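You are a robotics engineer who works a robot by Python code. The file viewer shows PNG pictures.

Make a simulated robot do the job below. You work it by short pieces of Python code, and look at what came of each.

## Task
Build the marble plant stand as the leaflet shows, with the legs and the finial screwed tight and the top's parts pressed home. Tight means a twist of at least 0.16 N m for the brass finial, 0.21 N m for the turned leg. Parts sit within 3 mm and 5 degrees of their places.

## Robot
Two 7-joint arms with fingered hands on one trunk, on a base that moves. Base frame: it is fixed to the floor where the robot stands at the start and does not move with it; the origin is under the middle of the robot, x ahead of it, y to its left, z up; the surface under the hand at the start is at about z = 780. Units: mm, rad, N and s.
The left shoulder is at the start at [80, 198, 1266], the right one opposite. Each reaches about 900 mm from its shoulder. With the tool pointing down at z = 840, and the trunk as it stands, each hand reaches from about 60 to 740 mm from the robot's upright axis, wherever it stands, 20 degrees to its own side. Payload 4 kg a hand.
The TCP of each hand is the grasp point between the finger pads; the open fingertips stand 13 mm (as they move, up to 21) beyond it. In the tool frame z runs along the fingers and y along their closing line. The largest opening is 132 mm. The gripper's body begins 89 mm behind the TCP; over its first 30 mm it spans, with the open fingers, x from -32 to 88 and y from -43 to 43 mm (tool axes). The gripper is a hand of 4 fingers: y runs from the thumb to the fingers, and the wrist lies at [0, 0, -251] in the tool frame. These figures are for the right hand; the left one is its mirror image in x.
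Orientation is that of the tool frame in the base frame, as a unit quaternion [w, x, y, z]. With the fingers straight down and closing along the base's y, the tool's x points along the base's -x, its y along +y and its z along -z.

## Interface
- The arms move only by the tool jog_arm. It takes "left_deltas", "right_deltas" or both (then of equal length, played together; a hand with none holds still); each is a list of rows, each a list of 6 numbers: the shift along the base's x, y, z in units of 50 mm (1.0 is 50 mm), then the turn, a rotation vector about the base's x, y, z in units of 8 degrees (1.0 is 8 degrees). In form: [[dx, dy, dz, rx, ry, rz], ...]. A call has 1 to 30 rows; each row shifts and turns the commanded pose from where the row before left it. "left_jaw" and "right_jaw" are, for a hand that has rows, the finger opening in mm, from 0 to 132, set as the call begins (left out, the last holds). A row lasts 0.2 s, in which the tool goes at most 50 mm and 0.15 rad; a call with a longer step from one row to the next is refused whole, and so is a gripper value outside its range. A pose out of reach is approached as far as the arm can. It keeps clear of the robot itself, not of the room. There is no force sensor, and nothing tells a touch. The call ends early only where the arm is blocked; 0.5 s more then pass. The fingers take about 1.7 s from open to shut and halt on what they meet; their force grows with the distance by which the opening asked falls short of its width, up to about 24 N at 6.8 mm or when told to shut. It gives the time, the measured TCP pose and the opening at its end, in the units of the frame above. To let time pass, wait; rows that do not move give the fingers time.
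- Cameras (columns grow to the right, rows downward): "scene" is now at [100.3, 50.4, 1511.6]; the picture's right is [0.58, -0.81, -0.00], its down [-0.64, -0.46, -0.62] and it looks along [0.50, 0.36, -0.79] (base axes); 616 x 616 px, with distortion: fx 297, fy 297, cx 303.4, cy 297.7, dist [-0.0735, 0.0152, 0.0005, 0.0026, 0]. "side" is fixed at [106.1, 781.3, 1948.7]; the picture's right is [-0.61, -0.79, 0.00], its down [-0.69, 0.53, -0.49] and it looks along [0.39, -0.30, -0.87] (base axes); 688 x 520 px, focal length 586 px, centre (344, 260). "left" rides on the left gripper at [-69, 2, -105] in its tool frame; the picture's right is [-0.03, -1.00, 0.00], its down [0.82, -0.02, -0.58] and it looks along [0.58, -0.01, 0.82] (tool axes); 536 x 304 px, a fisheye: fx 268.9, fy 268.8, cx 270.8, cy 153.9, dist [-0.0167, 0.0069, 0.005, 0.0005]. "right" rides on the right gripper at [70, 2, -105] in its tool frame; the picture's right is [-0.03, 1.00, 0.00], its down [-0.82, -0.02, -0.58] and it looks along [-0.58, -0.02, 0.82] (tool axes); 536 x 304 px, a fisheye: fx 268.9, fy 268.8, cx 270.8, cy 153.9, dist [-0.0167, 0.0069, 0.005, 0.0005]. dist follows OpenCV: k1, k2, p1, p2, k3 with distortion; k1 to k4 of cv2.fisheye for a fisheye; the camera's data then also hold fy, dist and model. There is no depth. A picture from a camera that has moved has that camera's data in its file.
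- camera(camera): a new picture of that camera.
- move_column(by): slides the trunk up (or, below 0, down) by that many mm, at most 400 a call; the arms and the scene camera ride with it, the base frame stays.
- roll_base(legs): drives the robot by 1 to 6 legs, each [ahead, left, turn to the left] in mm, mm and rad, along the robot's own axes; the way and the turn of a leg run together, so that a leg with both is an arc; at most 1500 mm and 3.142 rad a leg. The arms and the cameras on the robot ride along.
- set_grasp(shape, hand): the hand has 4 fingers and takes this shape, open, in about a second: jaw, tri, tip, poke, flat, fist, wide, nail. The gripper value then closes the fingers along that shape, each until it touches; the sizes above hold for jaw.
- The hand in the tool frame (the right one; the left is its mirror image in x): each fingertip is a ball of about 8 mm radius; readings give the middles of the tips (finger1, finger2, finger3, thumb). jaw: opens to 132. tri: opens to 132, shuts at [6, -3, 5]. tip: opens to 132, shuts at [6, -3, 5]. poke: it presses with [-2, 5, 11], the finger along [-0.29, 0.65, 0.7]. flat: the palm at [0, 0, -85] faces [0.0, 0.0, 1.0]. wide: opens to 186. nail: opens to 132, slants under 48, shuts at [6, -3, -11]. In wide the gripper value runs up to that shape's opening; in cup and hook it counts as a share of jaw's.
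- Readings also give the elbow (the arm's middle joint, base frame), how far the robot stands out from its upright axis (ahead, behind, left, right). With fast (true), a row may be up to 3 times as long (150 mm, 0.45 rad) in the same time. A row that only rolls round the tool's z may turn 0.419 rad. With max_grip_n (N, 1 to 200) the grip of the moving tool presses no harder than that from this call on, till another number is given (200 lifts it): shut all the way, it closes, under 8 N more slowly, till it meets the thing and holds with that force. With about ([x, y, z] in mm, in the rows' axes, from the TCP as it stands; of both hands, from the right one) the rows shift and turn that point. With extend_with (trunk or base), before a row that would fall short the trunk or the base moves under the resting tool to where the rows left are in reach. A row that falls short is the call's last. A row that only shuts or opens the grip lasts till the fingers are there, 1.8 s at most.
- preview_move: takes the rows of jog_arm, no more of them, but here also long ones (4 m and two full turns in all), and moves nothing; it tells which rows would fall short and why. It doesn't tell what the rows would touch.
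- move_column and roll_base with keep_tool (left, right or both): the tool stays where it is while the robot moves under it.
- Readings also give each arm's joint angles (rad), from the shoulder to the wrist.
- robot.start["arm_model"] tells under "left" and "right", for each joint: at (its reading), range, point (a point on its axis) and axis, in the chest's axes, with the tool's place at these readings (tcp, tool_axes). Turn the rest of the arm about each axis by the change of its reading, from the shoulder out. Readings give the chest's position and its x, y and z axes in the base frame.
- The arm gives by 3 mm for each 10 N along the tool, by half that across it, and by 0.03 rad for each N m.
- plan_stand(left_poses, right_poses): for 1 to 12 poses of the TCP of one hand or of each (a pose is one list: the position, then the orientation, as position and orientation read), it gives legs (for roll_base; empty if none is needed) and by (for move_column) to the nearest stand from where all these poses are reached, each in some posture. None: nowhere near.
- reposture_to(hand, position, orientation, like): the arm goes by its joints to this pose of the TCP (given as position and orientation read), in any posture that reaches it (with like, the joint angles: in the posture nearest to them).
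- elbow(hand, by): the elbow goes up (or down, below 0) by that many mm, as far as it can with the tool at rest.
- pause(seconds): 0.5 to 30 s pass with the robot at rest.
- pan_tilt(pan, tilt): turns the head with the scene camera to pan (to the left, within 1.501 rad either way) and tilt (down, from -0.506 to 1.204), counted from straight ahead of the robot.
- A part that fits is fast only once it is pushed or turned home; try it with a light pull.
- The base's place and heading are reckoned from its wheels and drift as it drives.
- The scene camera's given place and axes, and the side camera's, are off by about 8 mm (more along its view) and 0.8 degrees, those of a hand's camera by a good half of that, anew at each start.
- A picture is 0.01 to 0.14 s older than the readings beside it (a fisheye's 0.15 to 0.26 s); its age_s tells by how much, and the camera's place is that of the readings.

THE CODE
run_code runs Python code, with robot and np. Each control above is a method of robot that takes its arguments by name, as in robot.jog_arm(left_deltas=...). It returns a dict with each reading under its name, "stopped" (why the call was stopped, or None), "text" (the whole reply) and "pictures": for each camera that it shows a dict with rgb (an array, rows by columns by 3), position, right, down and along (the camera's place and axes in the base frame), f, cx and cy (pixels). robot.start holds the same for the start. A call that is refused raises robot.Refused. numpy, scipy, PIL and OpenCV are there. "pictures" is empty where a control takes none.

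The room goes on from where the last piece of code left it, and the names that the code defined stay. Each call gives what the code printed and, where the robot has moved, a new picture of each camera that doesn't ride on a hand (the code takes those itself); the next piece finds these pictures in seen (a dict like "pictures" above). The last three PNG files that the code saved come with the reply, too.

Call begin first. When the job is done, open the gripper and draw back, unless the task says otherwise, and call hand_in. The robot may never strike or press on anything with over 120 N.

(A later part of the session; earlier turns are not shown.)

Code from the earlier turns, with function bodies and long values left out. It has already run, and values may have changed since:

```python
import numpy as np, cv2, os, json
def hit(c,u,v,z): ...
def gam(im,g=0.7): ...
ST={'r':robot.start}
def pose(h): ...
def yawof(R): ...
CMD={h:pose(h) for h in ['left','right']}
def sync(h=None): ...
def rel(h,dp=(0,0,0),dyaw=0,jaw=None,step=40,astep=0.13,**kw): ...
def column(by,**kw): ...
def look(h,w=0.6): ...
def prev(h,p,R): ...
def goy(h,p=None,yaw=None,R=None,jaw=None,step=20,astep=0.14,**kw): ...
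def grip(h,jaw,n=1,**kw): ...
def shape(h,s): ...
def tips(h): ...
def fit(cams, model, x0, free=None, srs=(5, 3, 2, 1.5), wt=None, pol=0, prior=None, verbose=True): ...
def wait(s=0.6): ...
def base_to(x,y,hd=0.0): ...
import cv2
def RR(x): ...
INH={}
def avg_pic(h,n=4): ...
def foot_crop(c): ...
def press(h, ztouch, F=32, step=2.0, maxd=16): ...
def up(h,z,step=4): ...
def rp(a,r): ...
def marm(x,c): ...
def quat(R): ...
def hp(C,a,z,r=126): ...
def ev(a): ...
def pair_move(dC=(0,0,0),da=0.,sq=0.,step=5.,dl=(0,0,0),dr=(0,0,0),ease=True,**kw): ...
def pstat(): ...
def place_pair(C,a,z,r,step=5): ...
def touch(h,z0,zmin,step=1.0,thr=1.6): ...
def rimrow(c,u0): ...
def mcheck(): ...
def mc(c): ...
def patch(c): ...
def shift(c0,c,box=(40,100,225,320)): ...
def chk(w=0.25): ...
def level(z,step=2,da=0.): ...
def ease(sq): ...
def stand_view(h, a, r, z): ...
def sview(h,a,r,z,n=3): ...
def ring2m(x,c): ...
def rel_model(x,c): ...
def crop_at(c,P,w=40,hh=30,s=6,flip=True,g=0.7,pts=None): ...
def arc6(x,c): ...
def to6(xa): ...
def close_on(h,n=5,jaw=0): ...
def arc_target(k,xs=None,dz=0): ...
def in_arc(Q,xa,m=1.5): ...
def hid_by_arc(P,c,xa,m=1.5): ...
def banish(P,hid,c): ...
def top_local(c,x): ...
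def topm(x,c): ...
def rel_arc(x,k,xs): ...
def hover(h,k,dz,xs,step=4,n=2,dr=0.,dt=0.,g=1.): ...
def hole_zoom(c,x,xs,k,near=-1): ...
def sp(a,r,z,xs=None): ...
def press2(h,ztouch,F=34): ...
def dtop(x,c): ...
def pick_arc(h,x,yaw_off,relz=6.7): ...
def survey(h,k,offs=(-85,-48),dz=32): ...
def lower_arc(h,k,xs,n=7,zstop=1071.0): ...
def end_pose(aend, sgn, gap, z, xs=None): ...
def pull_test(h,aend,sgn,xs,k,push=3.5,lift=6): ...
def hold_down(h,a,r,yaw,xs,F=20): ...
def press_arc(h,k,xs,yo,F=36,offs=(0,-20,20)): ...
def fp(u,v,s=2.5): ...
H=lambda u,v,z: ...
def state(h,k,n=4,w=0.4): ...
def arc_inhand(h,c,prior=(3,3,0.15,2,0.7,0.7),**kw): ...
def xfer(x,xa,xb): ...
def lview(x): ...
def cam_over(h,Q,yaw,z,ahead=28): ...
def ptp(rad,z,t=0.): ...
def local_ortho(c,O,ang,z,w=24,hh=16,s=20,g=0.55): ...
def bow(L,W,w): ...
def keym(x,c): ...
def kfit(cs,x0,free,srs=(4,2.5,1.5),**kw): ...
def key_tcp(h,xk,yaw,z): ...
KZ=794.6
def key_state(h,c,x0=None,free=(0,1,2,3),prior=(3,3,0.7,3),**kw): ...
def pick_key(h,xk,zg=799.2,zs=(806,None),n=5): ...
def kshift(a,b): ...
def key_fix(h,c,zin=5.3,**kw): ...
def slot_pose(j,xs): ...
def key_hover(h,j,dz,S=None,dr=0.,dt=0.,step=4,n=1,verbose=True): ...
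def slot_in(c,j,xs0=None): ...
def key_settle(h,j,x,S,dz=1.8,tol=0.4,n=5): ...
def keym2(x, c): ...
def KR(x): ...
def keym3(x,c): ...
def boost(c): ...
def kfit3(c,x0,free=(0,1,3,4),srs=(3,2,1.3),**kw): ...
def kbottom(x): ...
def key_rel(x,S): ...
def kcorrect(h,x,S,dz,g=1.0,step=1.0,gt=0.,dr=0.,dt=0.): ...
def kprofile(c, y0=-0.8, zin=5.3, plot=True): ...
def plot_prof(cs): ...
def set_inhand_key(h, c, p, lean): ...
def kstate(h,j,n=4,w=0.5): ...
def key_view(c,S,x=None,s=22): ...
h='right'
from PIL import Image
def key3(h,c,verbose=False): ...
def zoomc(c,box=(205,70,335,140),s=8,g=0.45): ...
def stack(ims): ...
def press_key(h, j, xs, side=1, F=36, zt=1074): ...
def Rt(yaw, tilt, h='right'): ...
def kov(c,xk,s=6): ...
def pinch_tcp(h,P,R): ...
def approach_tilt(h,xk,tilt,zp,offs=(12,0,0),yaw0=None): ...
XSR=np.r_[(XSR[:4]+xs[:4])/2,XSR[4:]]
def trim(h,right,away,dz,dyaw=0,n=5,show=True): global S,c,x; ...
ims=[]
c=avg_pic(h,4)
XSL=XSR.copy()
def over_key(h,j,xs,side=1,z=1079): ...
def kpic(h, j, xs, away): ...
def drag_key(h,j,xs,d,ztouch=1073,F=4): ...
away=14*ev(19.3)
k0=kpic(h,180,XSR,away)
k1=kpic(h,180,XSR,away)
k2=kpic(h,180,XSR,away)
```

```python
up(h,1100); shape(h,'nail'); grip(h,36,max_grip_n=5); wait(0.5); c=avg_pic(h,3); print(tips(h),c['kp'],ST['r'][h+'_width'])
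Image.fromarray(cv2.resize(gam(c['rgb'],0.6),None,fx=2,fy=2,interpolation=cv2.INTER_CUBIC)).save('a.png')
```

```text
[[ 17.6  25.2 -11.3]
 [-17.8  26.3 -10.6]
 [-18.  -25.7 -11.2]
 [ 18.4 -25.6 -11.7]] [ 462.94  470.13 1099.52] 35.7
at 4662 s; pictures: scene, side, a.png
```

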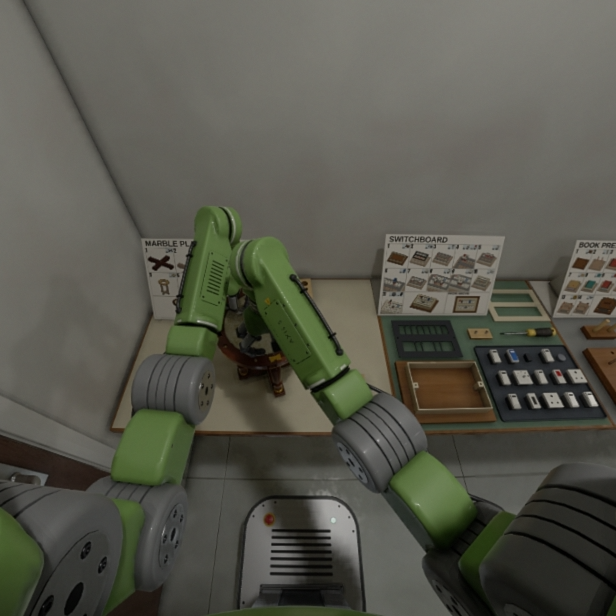

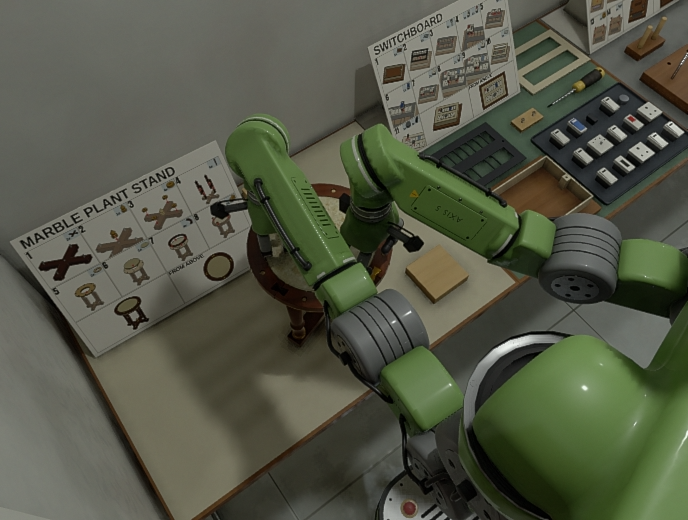

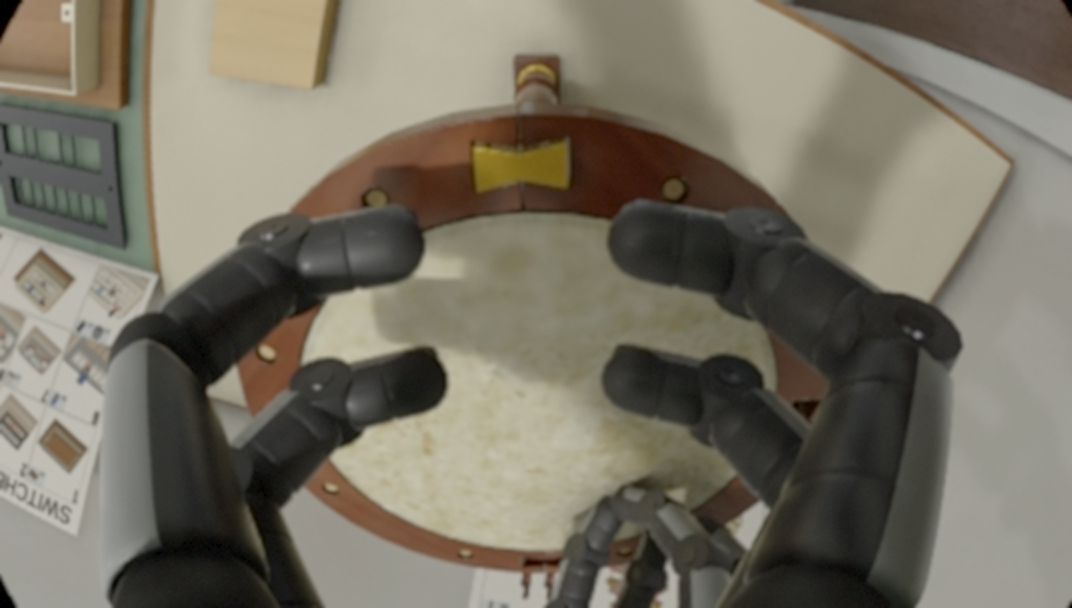

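```python
def nail_pull(h,j,xs,side=1,lift=5,n=5,zt=None):
    over_key(h,j,xs,side,z=1066); over_key(h,j,xs,side,z=1061); c=look(h,0.3); e0=c['kp'][2]-CMD[h][0][2]; log=[]
    for i in range(9):
        rel(h,[0,0,-1.2],step=1.2); c=look(h,0.3); f=(c['kp'][2]-CMD[h][0][2]-e0)*3.3; log.append((round(float(c['kp'][2]),1),round(f)))
        if f>4.5: break
    print(log); c0=avg_pic(h,2); print(close_on(h,n,10)); c1=avg_pic(h,3); print(tips(h).tolist(),c1['kp'])
    rel(h,[0,0,lift+1.5],step=0.8); wait(0.5); c2=avg_pic(h,3); print('lifted',np.round(c2['kp']-c1['kp'],1),ST['r'][h+'_width'],tips(h).tolist())
    return [c0,c1,c2]
cs=nail_pull(h,180,XSR,lift=4)
Image.fromarray(stack([zoomc(k,(185,75,345,135),s=5,g=0.55) for k in cs])).save('b.png')
```

```text
[(1059.9, -3), (1058.6, -4), (1058.0, -2), (1056.9, -1), (1055.5, -2), (1054.3, -2), (1054.0, 1), (1053.9, 5)]
[15.8, 15.8, 15.8]
[[17.8, 16.3, -10.9], [-18.1, 8.6, -13.4], [-18.4, -9.4, -13.0], [18.0, -20.1, -11.6]] [ 465.24  471.57 1054.12]
lifted [-0.7 -2.1  3.8] 9.3 [[18.6, 12.5, -10.9], [-17.5, 12.1, -11.1], [-18.5, -12.3, -10.5], [18.9, -13.4, -11.0]]
at 4680 s; pictures: scene, side, b.png
```

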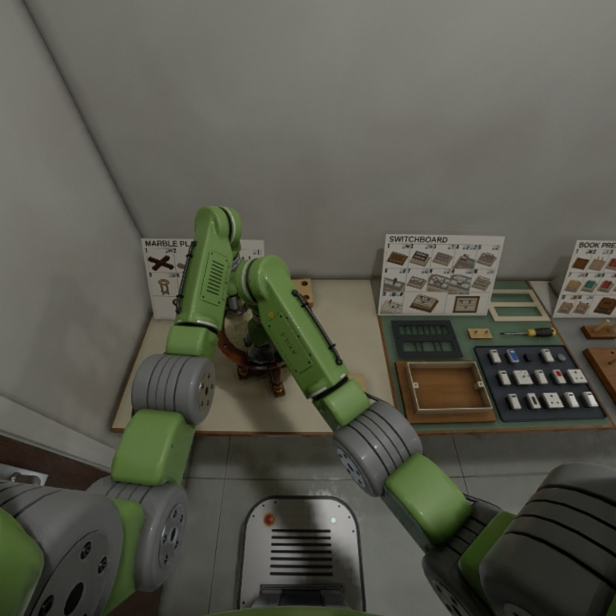

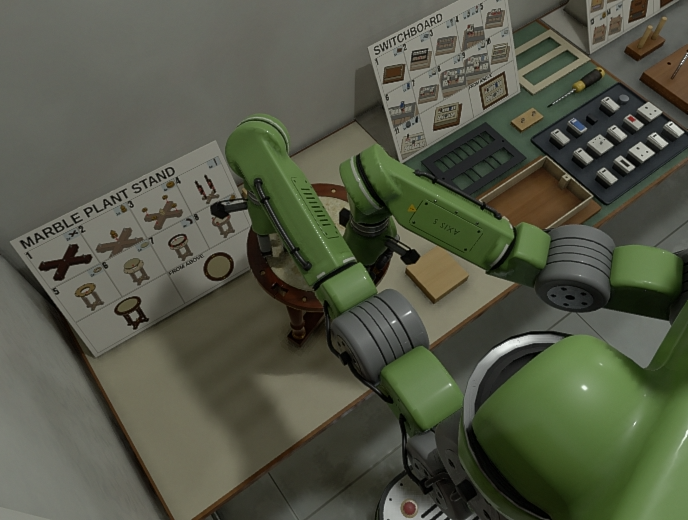

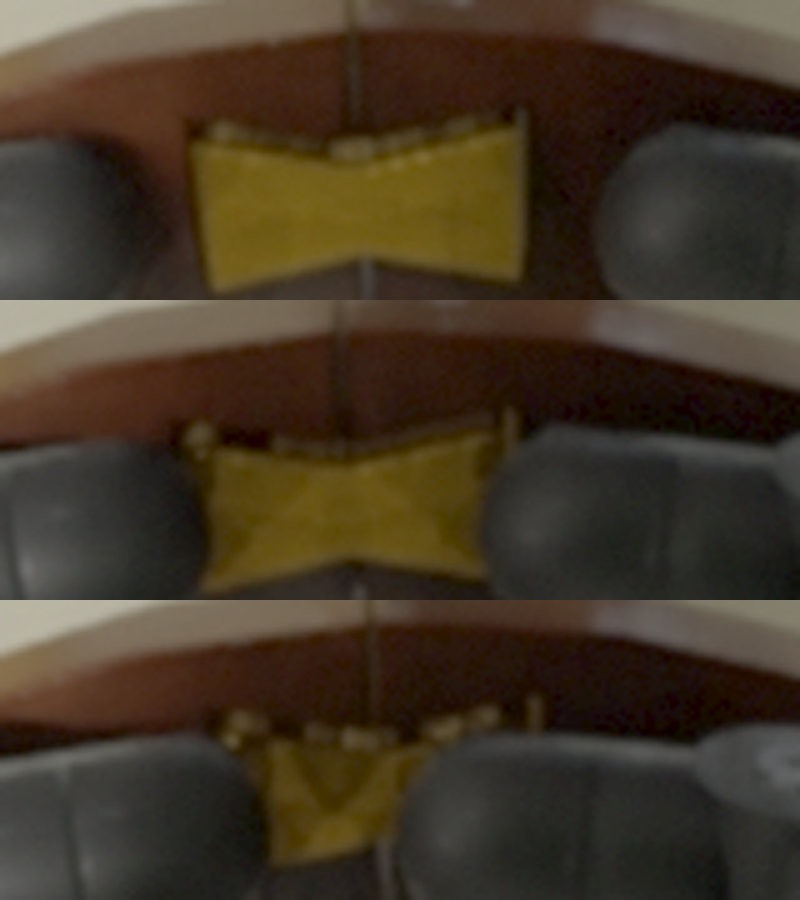

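```python
up(h,1100); shape(h,'jaw'); grip(h,0,max_grip_n=8); wait(0.3)
goy(h,sp(180,97,1090),19.3,step=5); wait(0.3); c=avg_pic(h,3); xs=fit([c],topm,XSR,free=[0,1,2,3],prior=(2,2,0.5,0.5))
def press3(h,ztouch,F=55):
    sync(h); z0=pose(h)[0][2]; rel(h,[0,0,ztouch+3-z0],step=3); wait(0.3); c=look(h,0); e0=c['kp'][2]-CMD[h][0][2]; log=[]; sg=1 if h=='right' else -1
    for i in range(16):
        rel(h,[0,0,-2.5],step=1.5); c=look(h,0.3); f=(c['kp'][2]-CMD[h][0][2]-e0)*3.3; T=tips(h); pr=T[T[:,0]*sg*PS[0]>0].mean(0); log.append((round(float((c['kp']+c['kR']@pr)[2]),1),round(f)))
        if f>F-4: break
    print('press (tip z, N)',h,log); return c
PS=[1]
over_key(h,180,xs,z=1081); over_key(h,180,xs,z=1079); cp=press3(h,1074,55); print(tips(h)); up(h,1082)
k3=kpic(h,180,XSR,away)
Image.fromarray(np.hstack([k2,k3])).save('b.png'); Image.fromarray(zoomc(cp,(165,55,365,155),s=5,g=0.55)).save('a.png')
```

```text
fit [ 558.33  500.92 1041.32   18.26    0.      0.  ] n 166 med px 0.33
press (tip z, N) right [(1070.4, 1), (1068.3, 2), (1068.1, 10), (1068.0, 18), (1067.8, 25), (1067.7, 33), (1067.7, 41), (1068.6, 50), (1068.3, 57)]
[[ 17.7   3.1   4.9]
 [-18.3   5.5   6.5]
 [-18.   -4.9   6.1]
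 [ 19.1  -7.5   3.5]]
at 4710 s; pictures: scene, side, b.png, a.png
```

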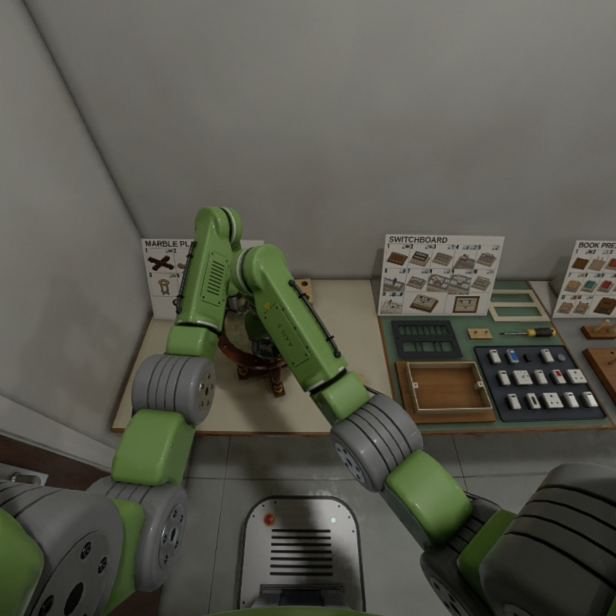

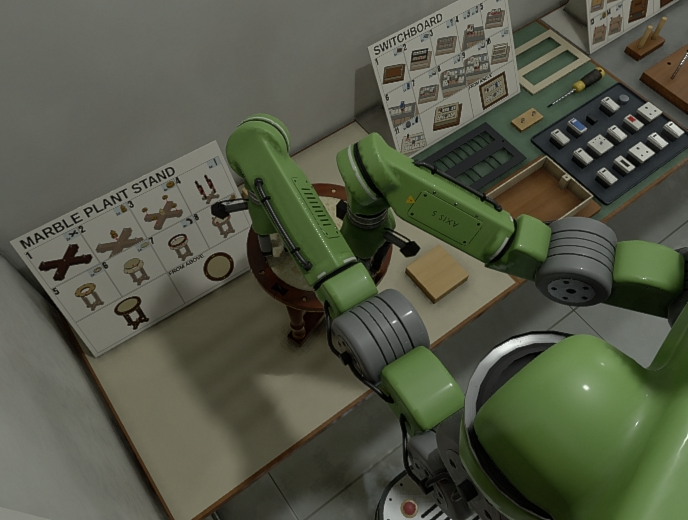

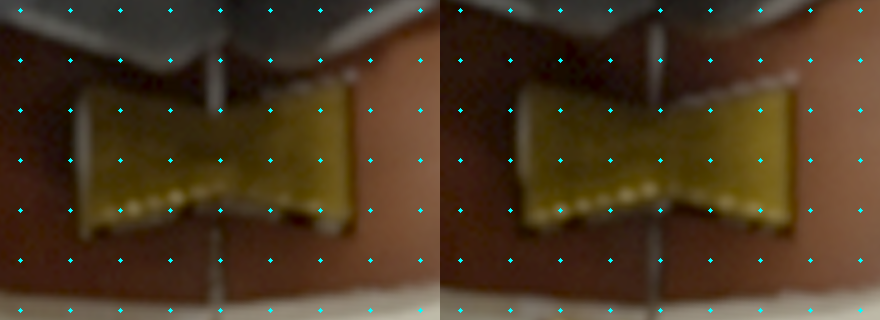

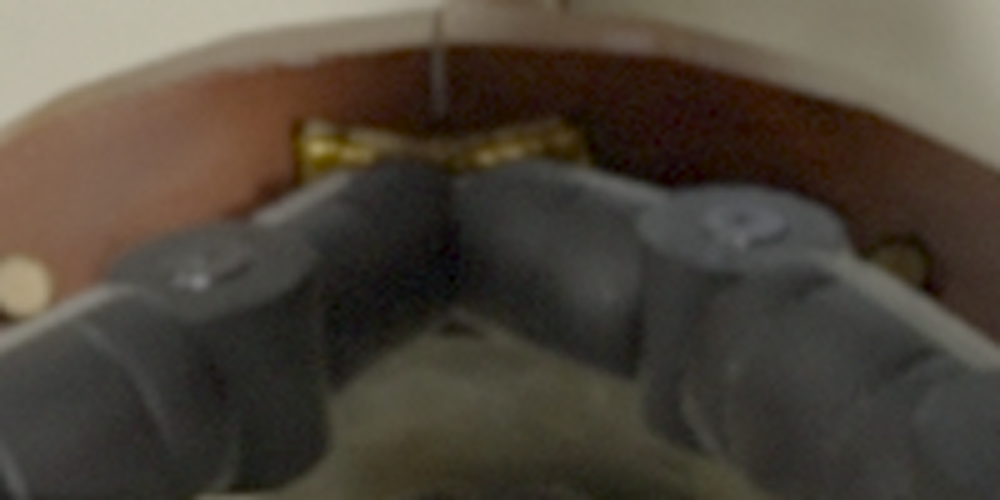

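```python
up(h,1086); PS[0]=-1
over_key(h,180,xs,side=-1,z=1086); over_key(h,180,xs,side=-1,z=1080); cp=press3(h,1074.5,52); print(tips(h)); up(h,1090)
wait(0.3); c=avg_pic(h,3); xs=fit([c],topm,XSR,free=[0,1,2,3],prior=(2,2,0.5,0.5))
Image.fromarray(zoomc(cp,(165,95,365,205),s=5,g=0.55)).save('a.png')
```

```text
press (tip z, N) right [(1070.1, 0), (1068.0, 1), (1069.1, 8), (1069.1, 16), (1068.6, 22), (1068.4, 30), (1068.0, 36), (1068.5, 46), (1068.6, 54)]
[[ 17.9   3.9   5.6]
 [-17.8   4.9   4.5]
 [-18.4  -6.1   4.9]
 [ 18.8  -6.4   4.8]]
fit [ 556.74  501.75 1042.52   17.99    0.      0.  ] n 78 med px 0.28
at 4730 s; pictures: scene, side, a.png
```

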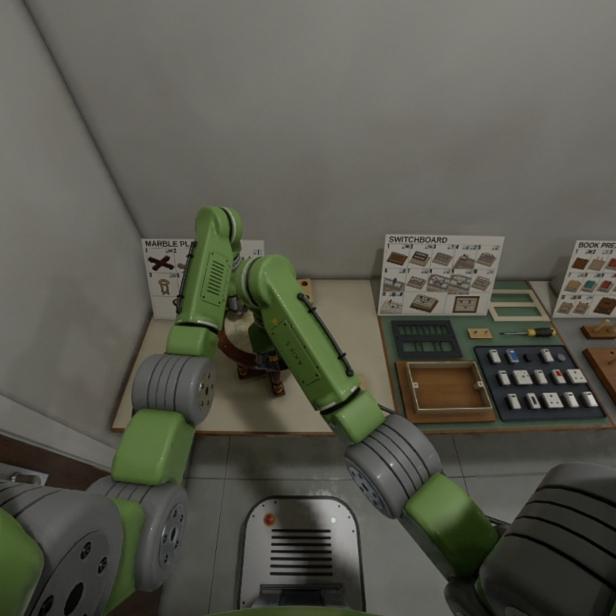

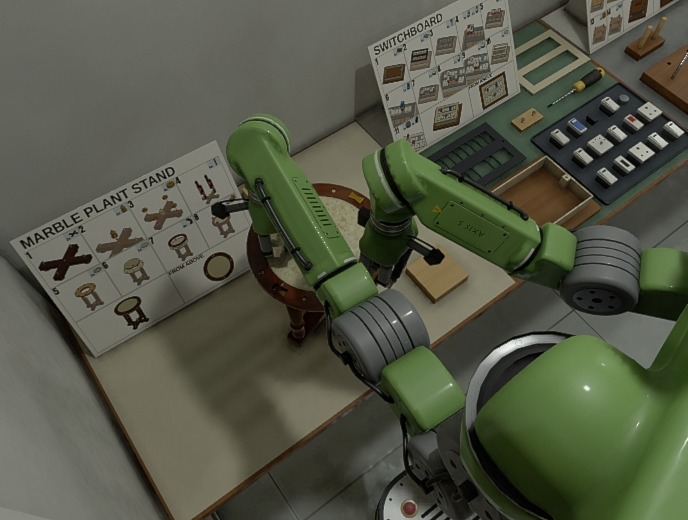

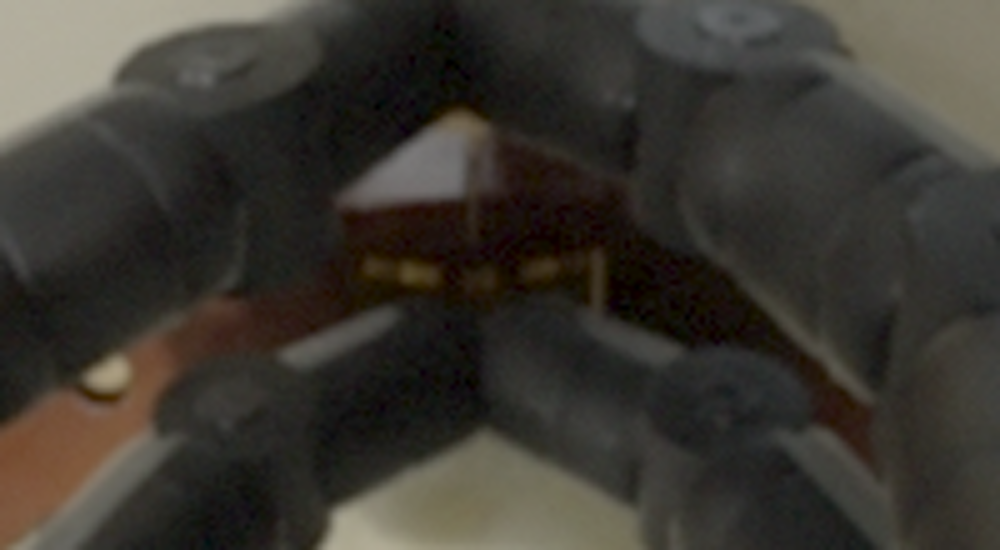

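```python
XSR=np.r_[557.5,501.3,1041.5,18.2,XSR[4:]]; XSL=XSR.copy()
up('left',1100); up(h,1105)
goy(h,[480,300,1105],0,step=15); goy('left',[560,700,1110],60,step=20); goy('left',[470,820,1110],30,step=20)
print(ST['r']['left_elbow'],ST['r']['right_elbow'])
base_to(150,300); print(pose('right')[0],pose('left')[0],ST['r']['left_elbow'],ST['r']['right_elbow'])
grip(h,60); goy(h,[700,300,1080],30,step=15); wait(0.4); c=avg_pic(h,3)
Image.fromarray(cv2.resize(gam(c['rgb'],0.7),None,fx=2,fy=2,interpolation=cv2.INTER_CUBIC)).save('a.png')
Image.fromarray(local_ortho(c,[752,412],0,795,w=80,hh=60,s=6,g=0.7)).save('b.png')
```

```text
[209.5, 672.1, 1271.9] [198.4, 232.0, 1258.5]
base [155.3, 302.8, 0.009] None
[ 633.6  198.3 1106. ] [ 621.4  715.4 1108.8] [361.7, 568.6, 1271.8] [349.7, 129.5, 1254.1]
at 4748 s; pictures: scene, side, a.png, b.png
```

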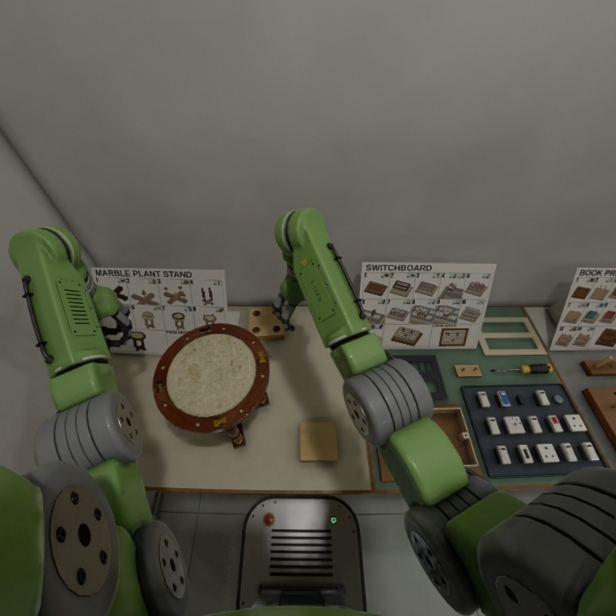

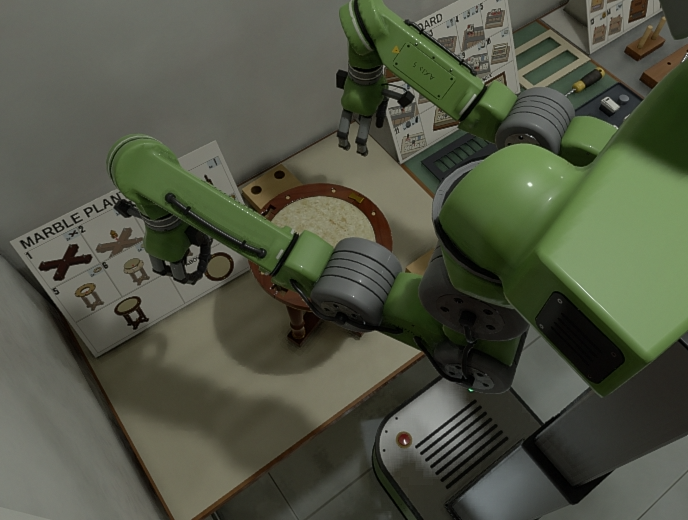

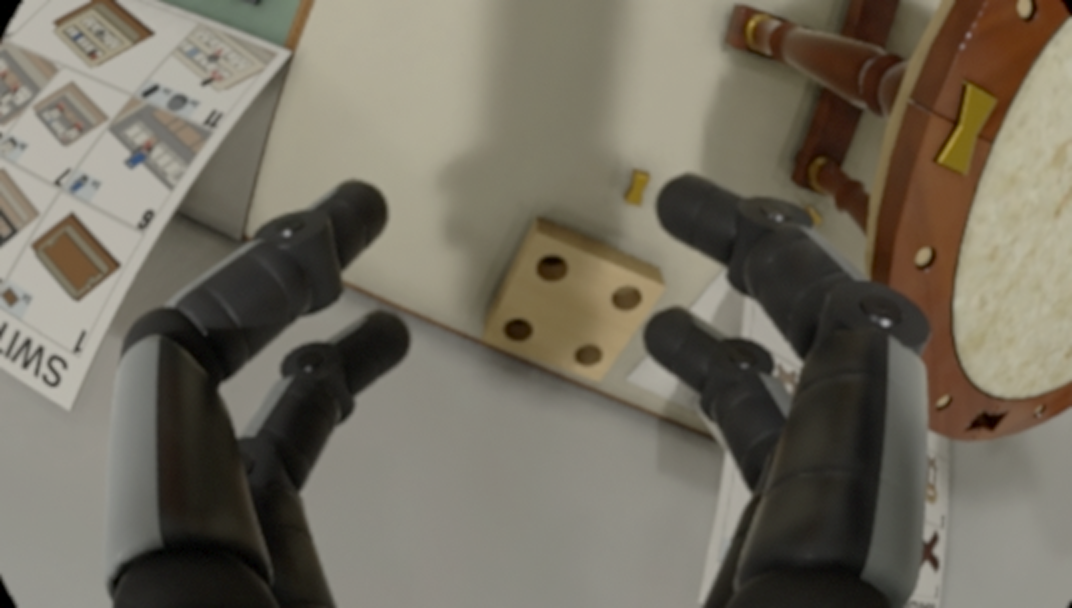

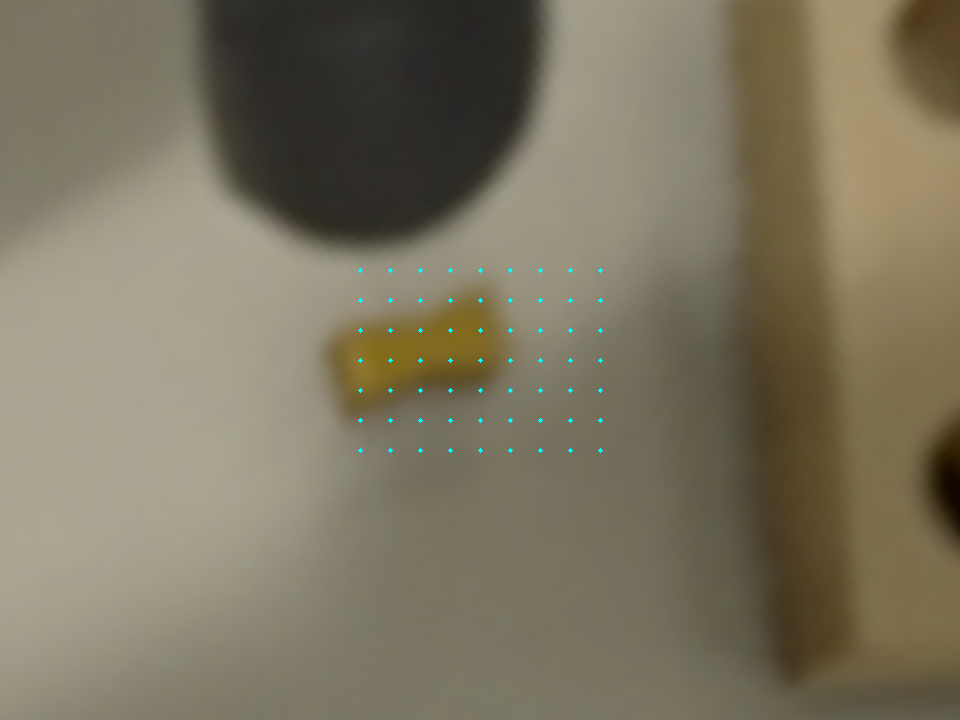

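```python
goy(h,[640,250,1080],105,step=15)
goy('left',[590,745,1120],30,step=10)
base_to(200,300); column(-95); print(pose('right')[0],pose('left')[0],ST['r']['left_elbow'],ST['r']['right_elbow'],ST['r']['chest position'])
R=Rt(105,13); goy(h,[735,320,900],R=R,step=15,jaw=36)
prev(h,pinch_tcp(h,[743,413,792],R),R)
goy(h,pinch_tcp(h,np.array([738,413,795])-R[:,2]*70,R),R=R,step=10); wait(0.5); c=avg_pic(h,4); print(c['kp'],ST['r']['right_elbow'])
xk=kfit([c],np.r_[743,413,KZ,15,0,0],[0,1,3],srs=(8,4,2.5,1.5))
Image.fromarray(cv2.resize(gam(c['rgb'],0.7),None,fx=2,fy=2,interpolation=cv2.INTER_CUBIC)).save('a.png'); Image.fromarray(kov(c,xk)).save('b.png')
```

```text
base [203.4, 296.5, -0.017] None
[685.1 241.4 987.1] [ 638.7  739.  1024.5] [397.2, 570.4, 1174.5] [401.5, 140.8, 1157.2] [208.3, 296.8, 1321.6]
every row is in reach
right fingertips at the last pose, as now bent (base frame): [[717.0, 407.0, 791.0], [708.0, 441.0, 798.0], [758.0, 454.0, 799.0], [768.0, 419.0, 791.0]]
[736.   413.87 870.79] [480.6, 210.7, 1114.3]
fit [744.77 416.39 794.6   16.68   0.     0.  ] n 49 med px 0.07
at 4761 s; pictures: scene, side, a.png, b.png
```

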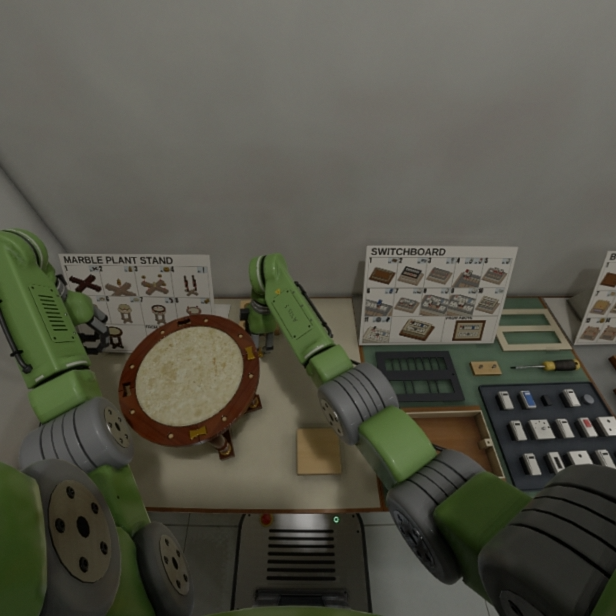

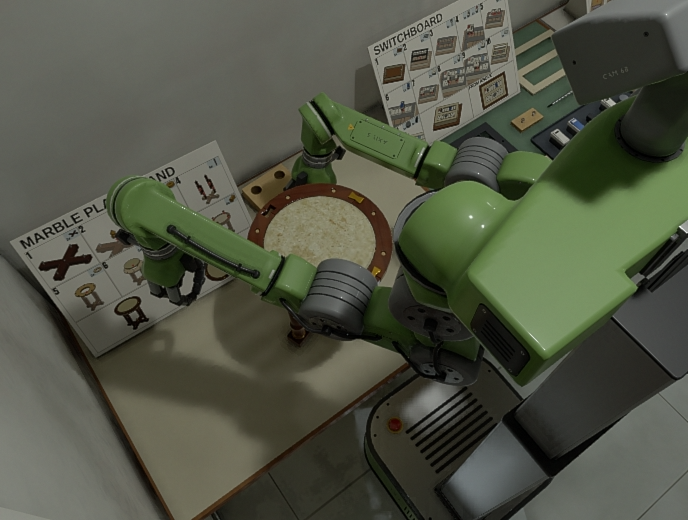

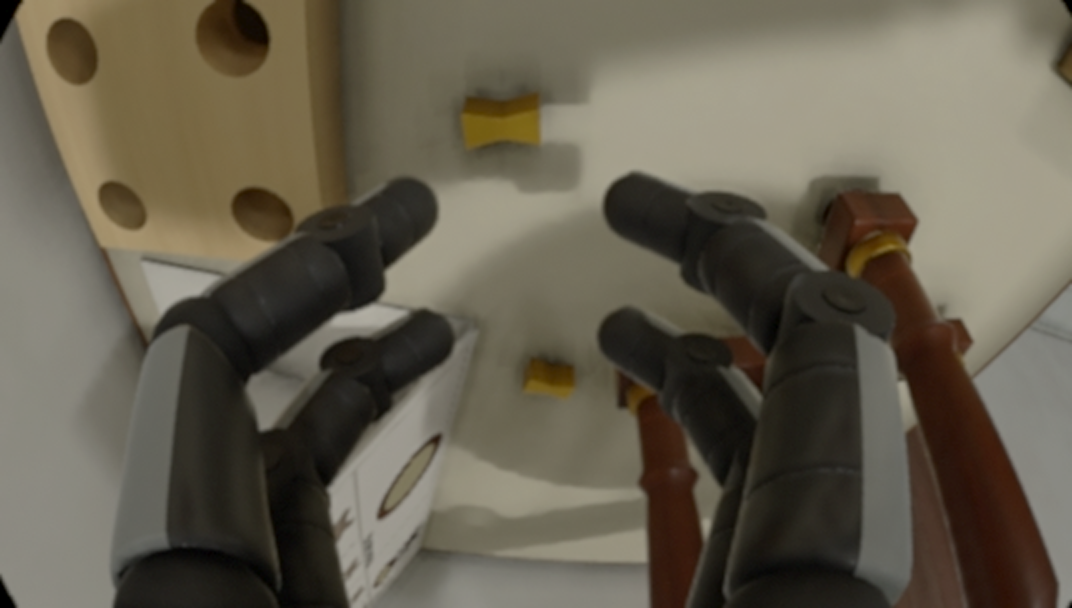

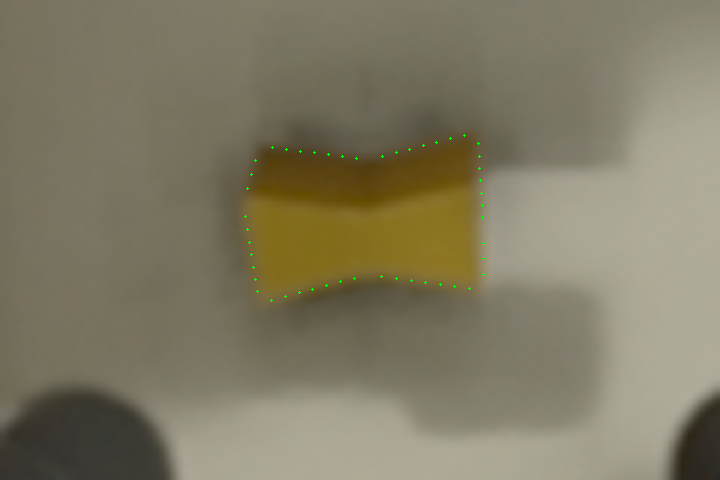

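```python
c_k3=c
for u,v in [(341,20),(343,100),(346,190)]: print('rack bottom',np.round(hit(c,u/2,v/2,779.6),1))
for u,v in [(305,20),(312,100),(320,195)]:
    print('rack top if x..',[np.round(hit(c,u/2,v/2,z),0).tolist() for z in (805,815,825)])
print('leaflet corner',hit(c,478/2,318/2,779.6),hit(c,425/2,547/2,779.6),'foot',hit(c,617/2,375/2,800),hit(c,617/2,407/2,800))
xk4=kfit([c],np.r_[hit(c,550/2,382/2,KZ),0,0,0],[0,1,3],srs=(8,4,2.5,1.5))
Image.fromarray(kov(c,xk4)).save('b.png')
Image.fromarray(local_ortho(c,[690,540],0,780,w=110,hh=100,s=4,g=0.7)).save('a.png')
```

```text
rack bottom [806.3 391.3 779.6]
rack bottom [803.9 422.9 779.6]
rack bottom [801.8 465.  779.6]
rack top if x.. [[810.0, 383.0, 805.0], [806.0, 379.0, 815.0], [802.0, 375.0, 825.0]]
rack top if x.. [[807.0, 410.0, 805.0], [803.0, 405.0, 815.0], [800.0, 399.0, 825.0]]
rack top if x.. [[805.0, 449.0, 805.0], [801.0, 441.0, 815.0], [798.0, 432.0, 825.0]]
leaflet corner [735.12 532.   779.6 ] [738.53 963.34 779.6 ] foot [661.88 535.59 800.  ] [650.78 565.57 800.  ]
fit [690.95 564.09 794.6   -4.72   0.     0.  ] n 35 med px 0.14
at 4761 s; pictures: b.png, a.png
```

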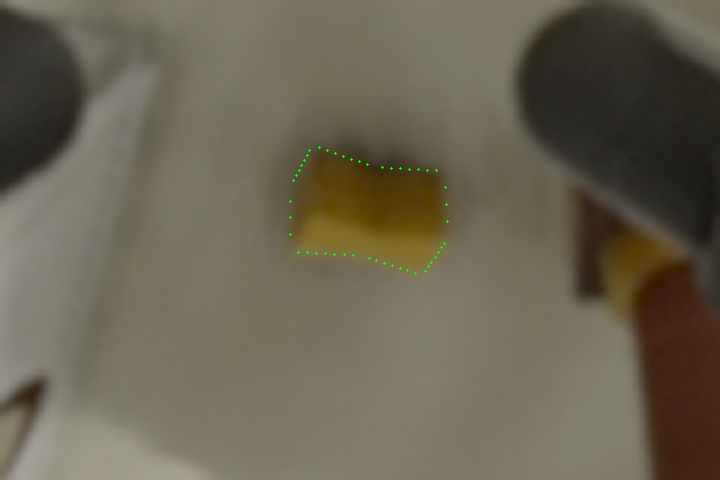

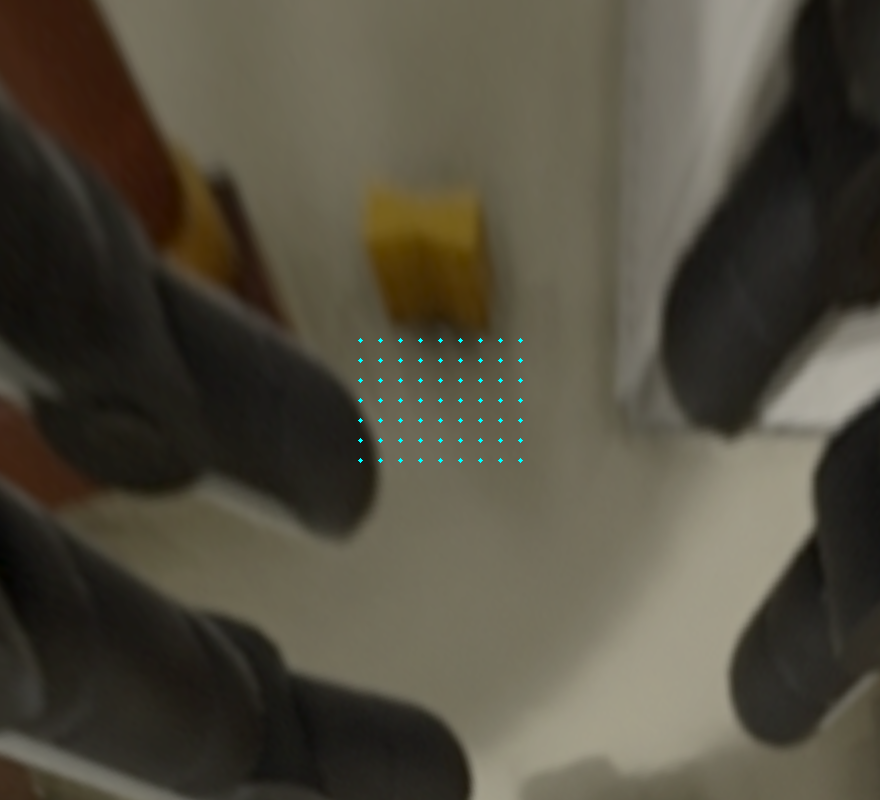

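```python
xk,cs2=approach_tilt(h,xk,13,792.0,offs=(35,12,0,0)); c=cs2[-1]
Image.fromarray(cv2.resize(gam(c['rgb'],0.7),None,fx=2,fy=2,interpolation=cv2.INTER_CUBIC)).save('a.png')
```

```text
[743.7 424.9 835.5] [744.8 417.  794.6  16.9] rel [17.6  1.  40.6]
[739.8 431.5 813.3] [744.6 417.1 794.6  17. ] rel [19.7 -0.3 17.3]
[740.7 432.  802. ] [745.1 416.7 794.6  16.5] rel [17.7  0.3  6.2]
[739.7 433.4 801.1] [745.1 418.3 794.6  16.8] rel [17.7 -0.8  5.3]
at 4771 s; pictures: scene, side, a.png
```

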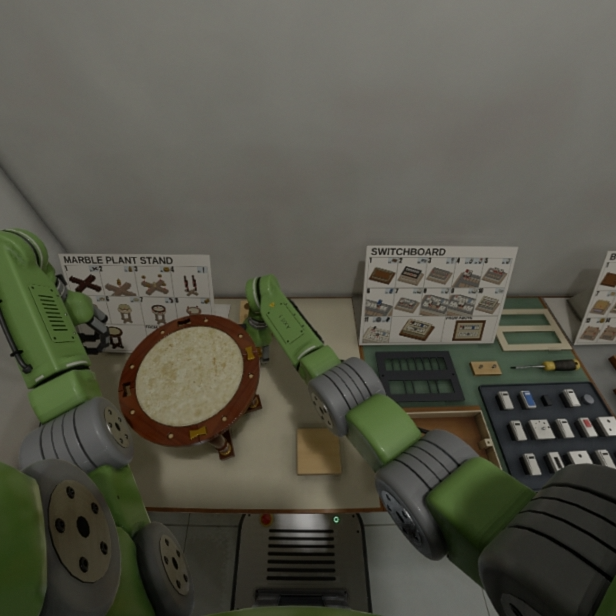

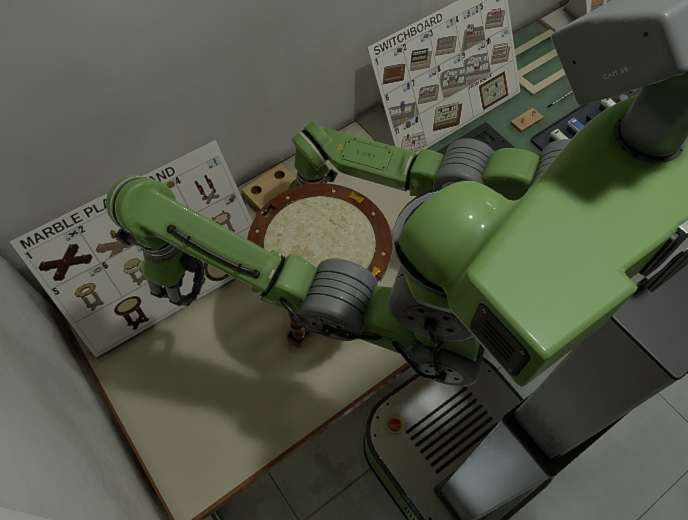

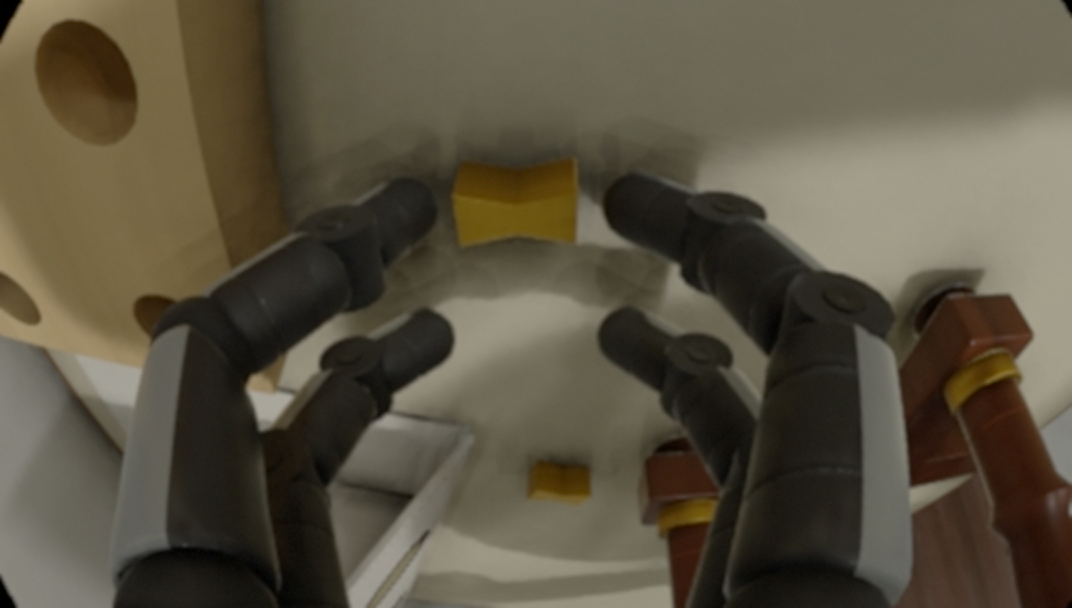

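```python
c_k3b=c
print(close_on(h,5,17)); c1=avg_pic(h,2)
rel(h,-c['kR'][:,2]*15,step=3); wait(0.8); c2=avg_pic(h,2); print(c2['kp'],ST['r'][h+'_width'])
Image.fromarray(stack([zoomc(k,(195,60,325,130),s=6,g=0.6) for k in (c1,c2)])).save('b.png')
xk4b=kfit([c_k3,c_k3b],xk4,[0,1,3],srs=(6,4,2.5,1.5))
for u,v in [(647,460),(643,522),(648,500)]: print([np.round(hit(c_k3b,u/2,v/2,z),0).tolist() for z in (787,800,812)])
print('leaflet',hit(c_k3b,472/2,430/2,779.6)); 
# leaflet's near edge: intersect with the plane y=532
def hit_y(c,u,v,y):
    A=hit(c,u,v,700); C=np.array(c['position']); return C+(A-C)*(y-C[1])/(A[1]-C[1])
print(hit_y(c_k3b,472/2,432/2,532),hit_y(c_k3b,350/2,597/2,532))
```

```text
[20.7, 20.4, 20.4]
[741.69 429.09 816.01] 20.4
fit [690.99 564.54 794.6   -4.7    0.     0.  ] n 59 med px 0.19
[[660.0, 536.0, 787.0], [674.0, 510.0, 800.0], [686.0, 487.0, 812.0]]
[[626.0, 615.0, 787.0], [644.0, 579.0, 800.0], [660.0, 546.0, 812.0]]
[[639.0, 581.0, 787.0], [655.0, 549.0, 800.0], [670.0, 520.0, 812.0]]
leaflet [735.3  540.47 779.6 ]
[736.27 532.   785.05] [773.5  532.   855.75]
at 4775 s; pictures: scene, side, b.png
```

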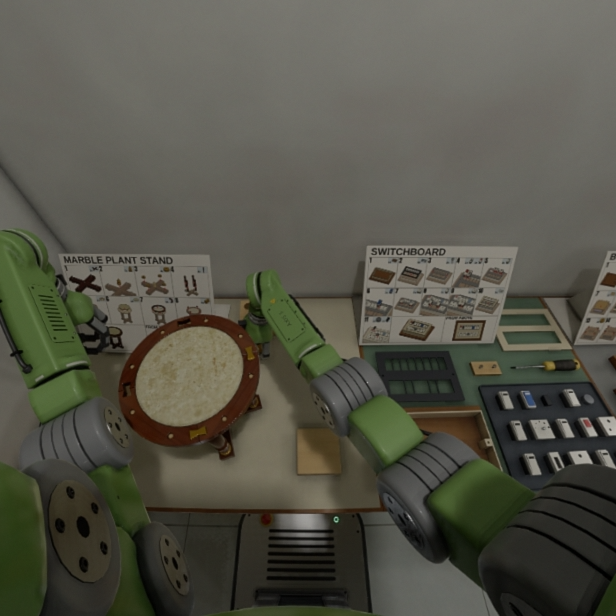

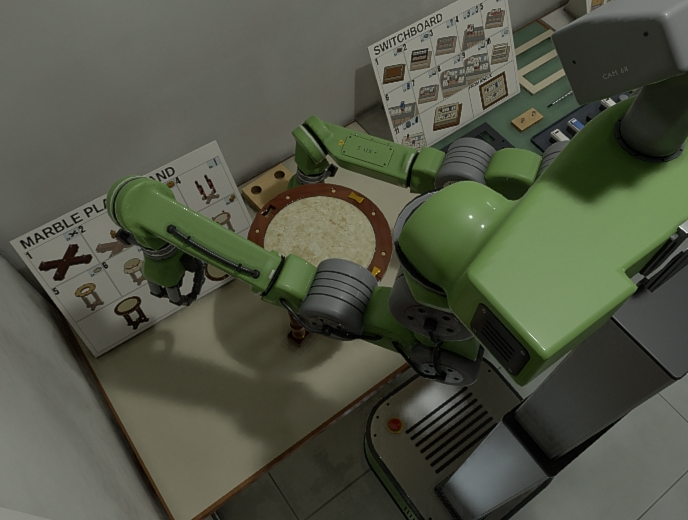

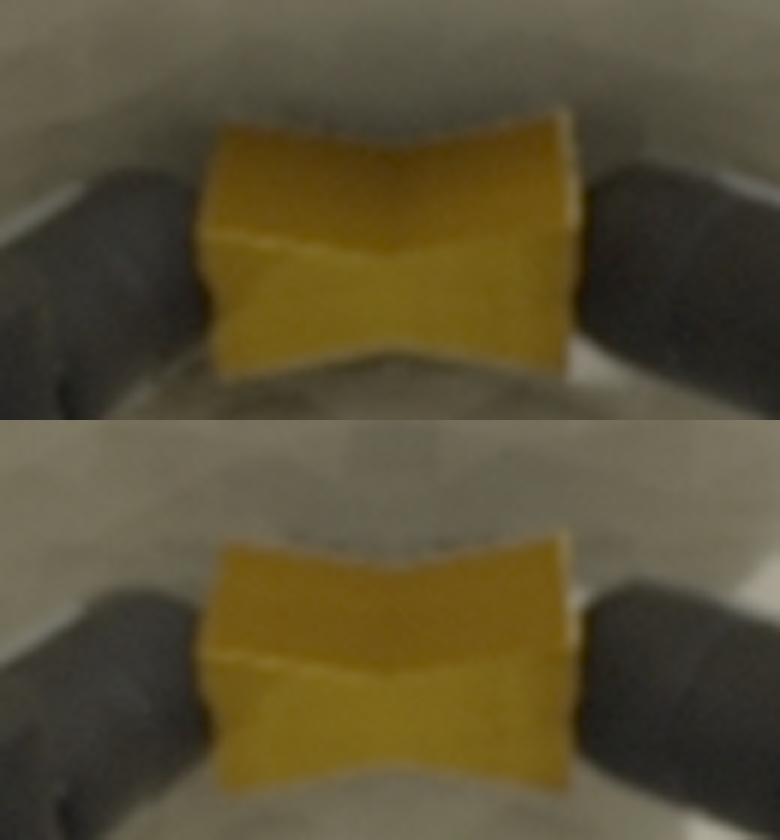

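```python
rel(h,-c['kR'][:,2]*40,step=8)
goy(h,[715,300,860],step=12); goy(h,[690,270,850],R=Rt(18.2,13),step=12)
c=look(h); rel(h,[0,0,808-c['kp'][2]],step=6); c=look(h); rel(h,[0,0,801.4-c['kp'][2]],step=1.5); c1=look(h); print(c1['kp'])
grip(h,42); c2=look(h); xk=np.r_[(c1['kp']+c1['kR']@[18.3,0,3])[:2],KZ,108.2,0,0]; xk=kfit([c2],xk,[0,1,3]); 
rel(h,[0,0,25],step=5)
goy(h,key_tcp(h,xk,xk[3]-90,822),xk[3]-90,step=6,astep=0.08); wait(0.4); c=avg_pic(h,3); xk=kfit([c],xk,[0,1,3])
Image.fromarray(stack([kov(c2,xk),kov(c,xk)])).save('b.png')
```

```text
[689.08 270.16 801.72]
fit [672.34 266.11 794.6  107.81   0.     0.  ] n 47 med px 0.10
fit [672.78 266.96 794.6  107.58   0.     0.  ] n 50 med px 0.09
at 4792 s; pictures: scene, side, b.png
```

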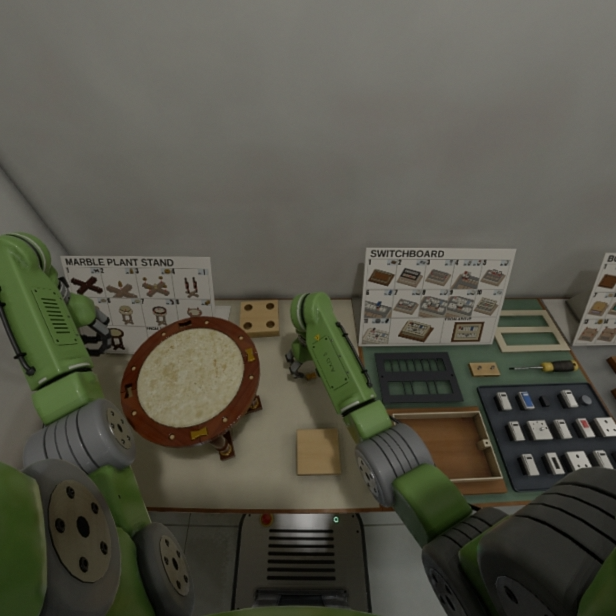

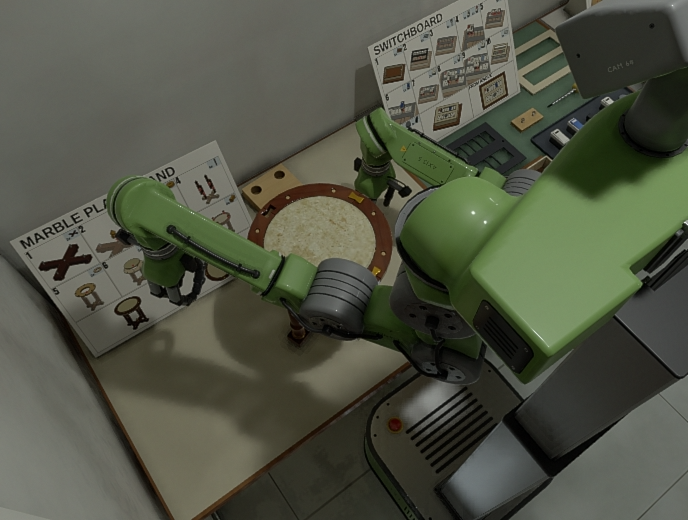

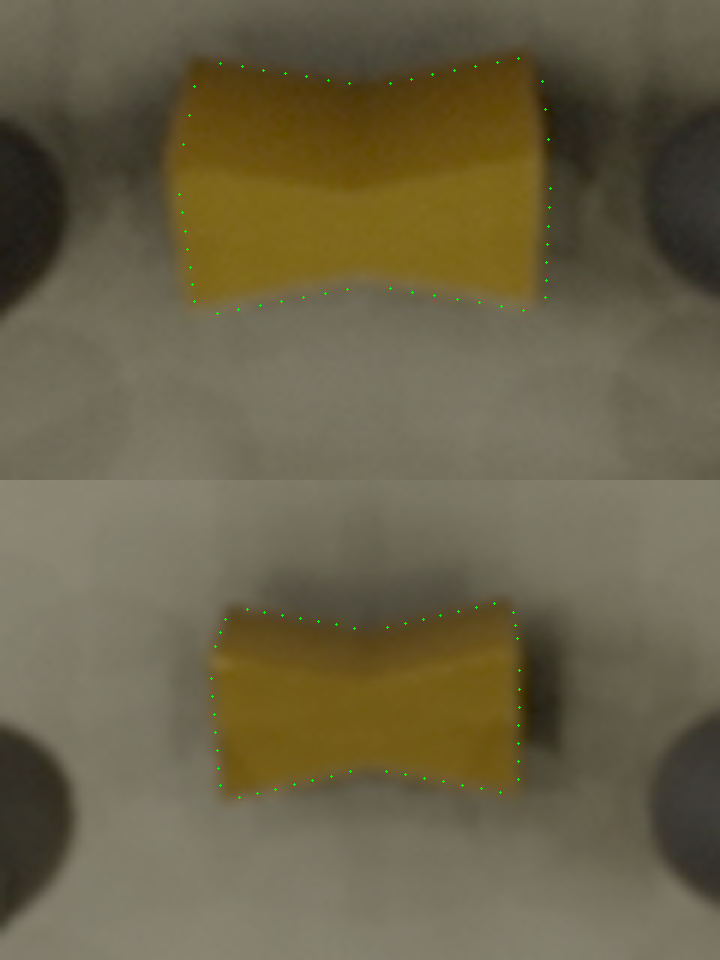

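```python
c,xk=pick_key(h,xk,zg=799.0)
Image.fromarray(kov(c,xk)).save('b.png'); print(xk, INH[h]); c_ref=c
```

```text
[690.3 271.6 800.9] rel [18.2   0.99  4.42] yaw 0.1
[690.3 272.1 797.9] rel [17.38 -0.33  4.4 ] yaw 0.2
[691.  272.  799.1] rel [18.38  0.01  4.41] yaw 0.1
[20.1, 19.6, 19.6]
fit [672.58 266.82 796.07 107.4    0.     0.  ] n 34 med px 0.05
fit [672.66 267.16 807.07 107.75  -0.09  -0.01] n 33 med px 0.05
[691.  272.5 810.6] [19.09  0.37  3.49] 19.6 [[18.3, 19.0, 4.7], [-17.6, 9.2, 1.8], [-18.2, -10.7, 3.5], [18.7, -18.6, 4.7]]
[672.66 267.16 807.07 107.75  -0.09  -0.01] (array([19.09,  0.37,  3.49]), array([[ 0.01,  1.  ,  0.  ],
       [ 1.  , -0.01,  0.  ],
       [ 0.  ,  0.  , -1.  ]]))
at 4805 s; pictures: scene, side, b.png
```

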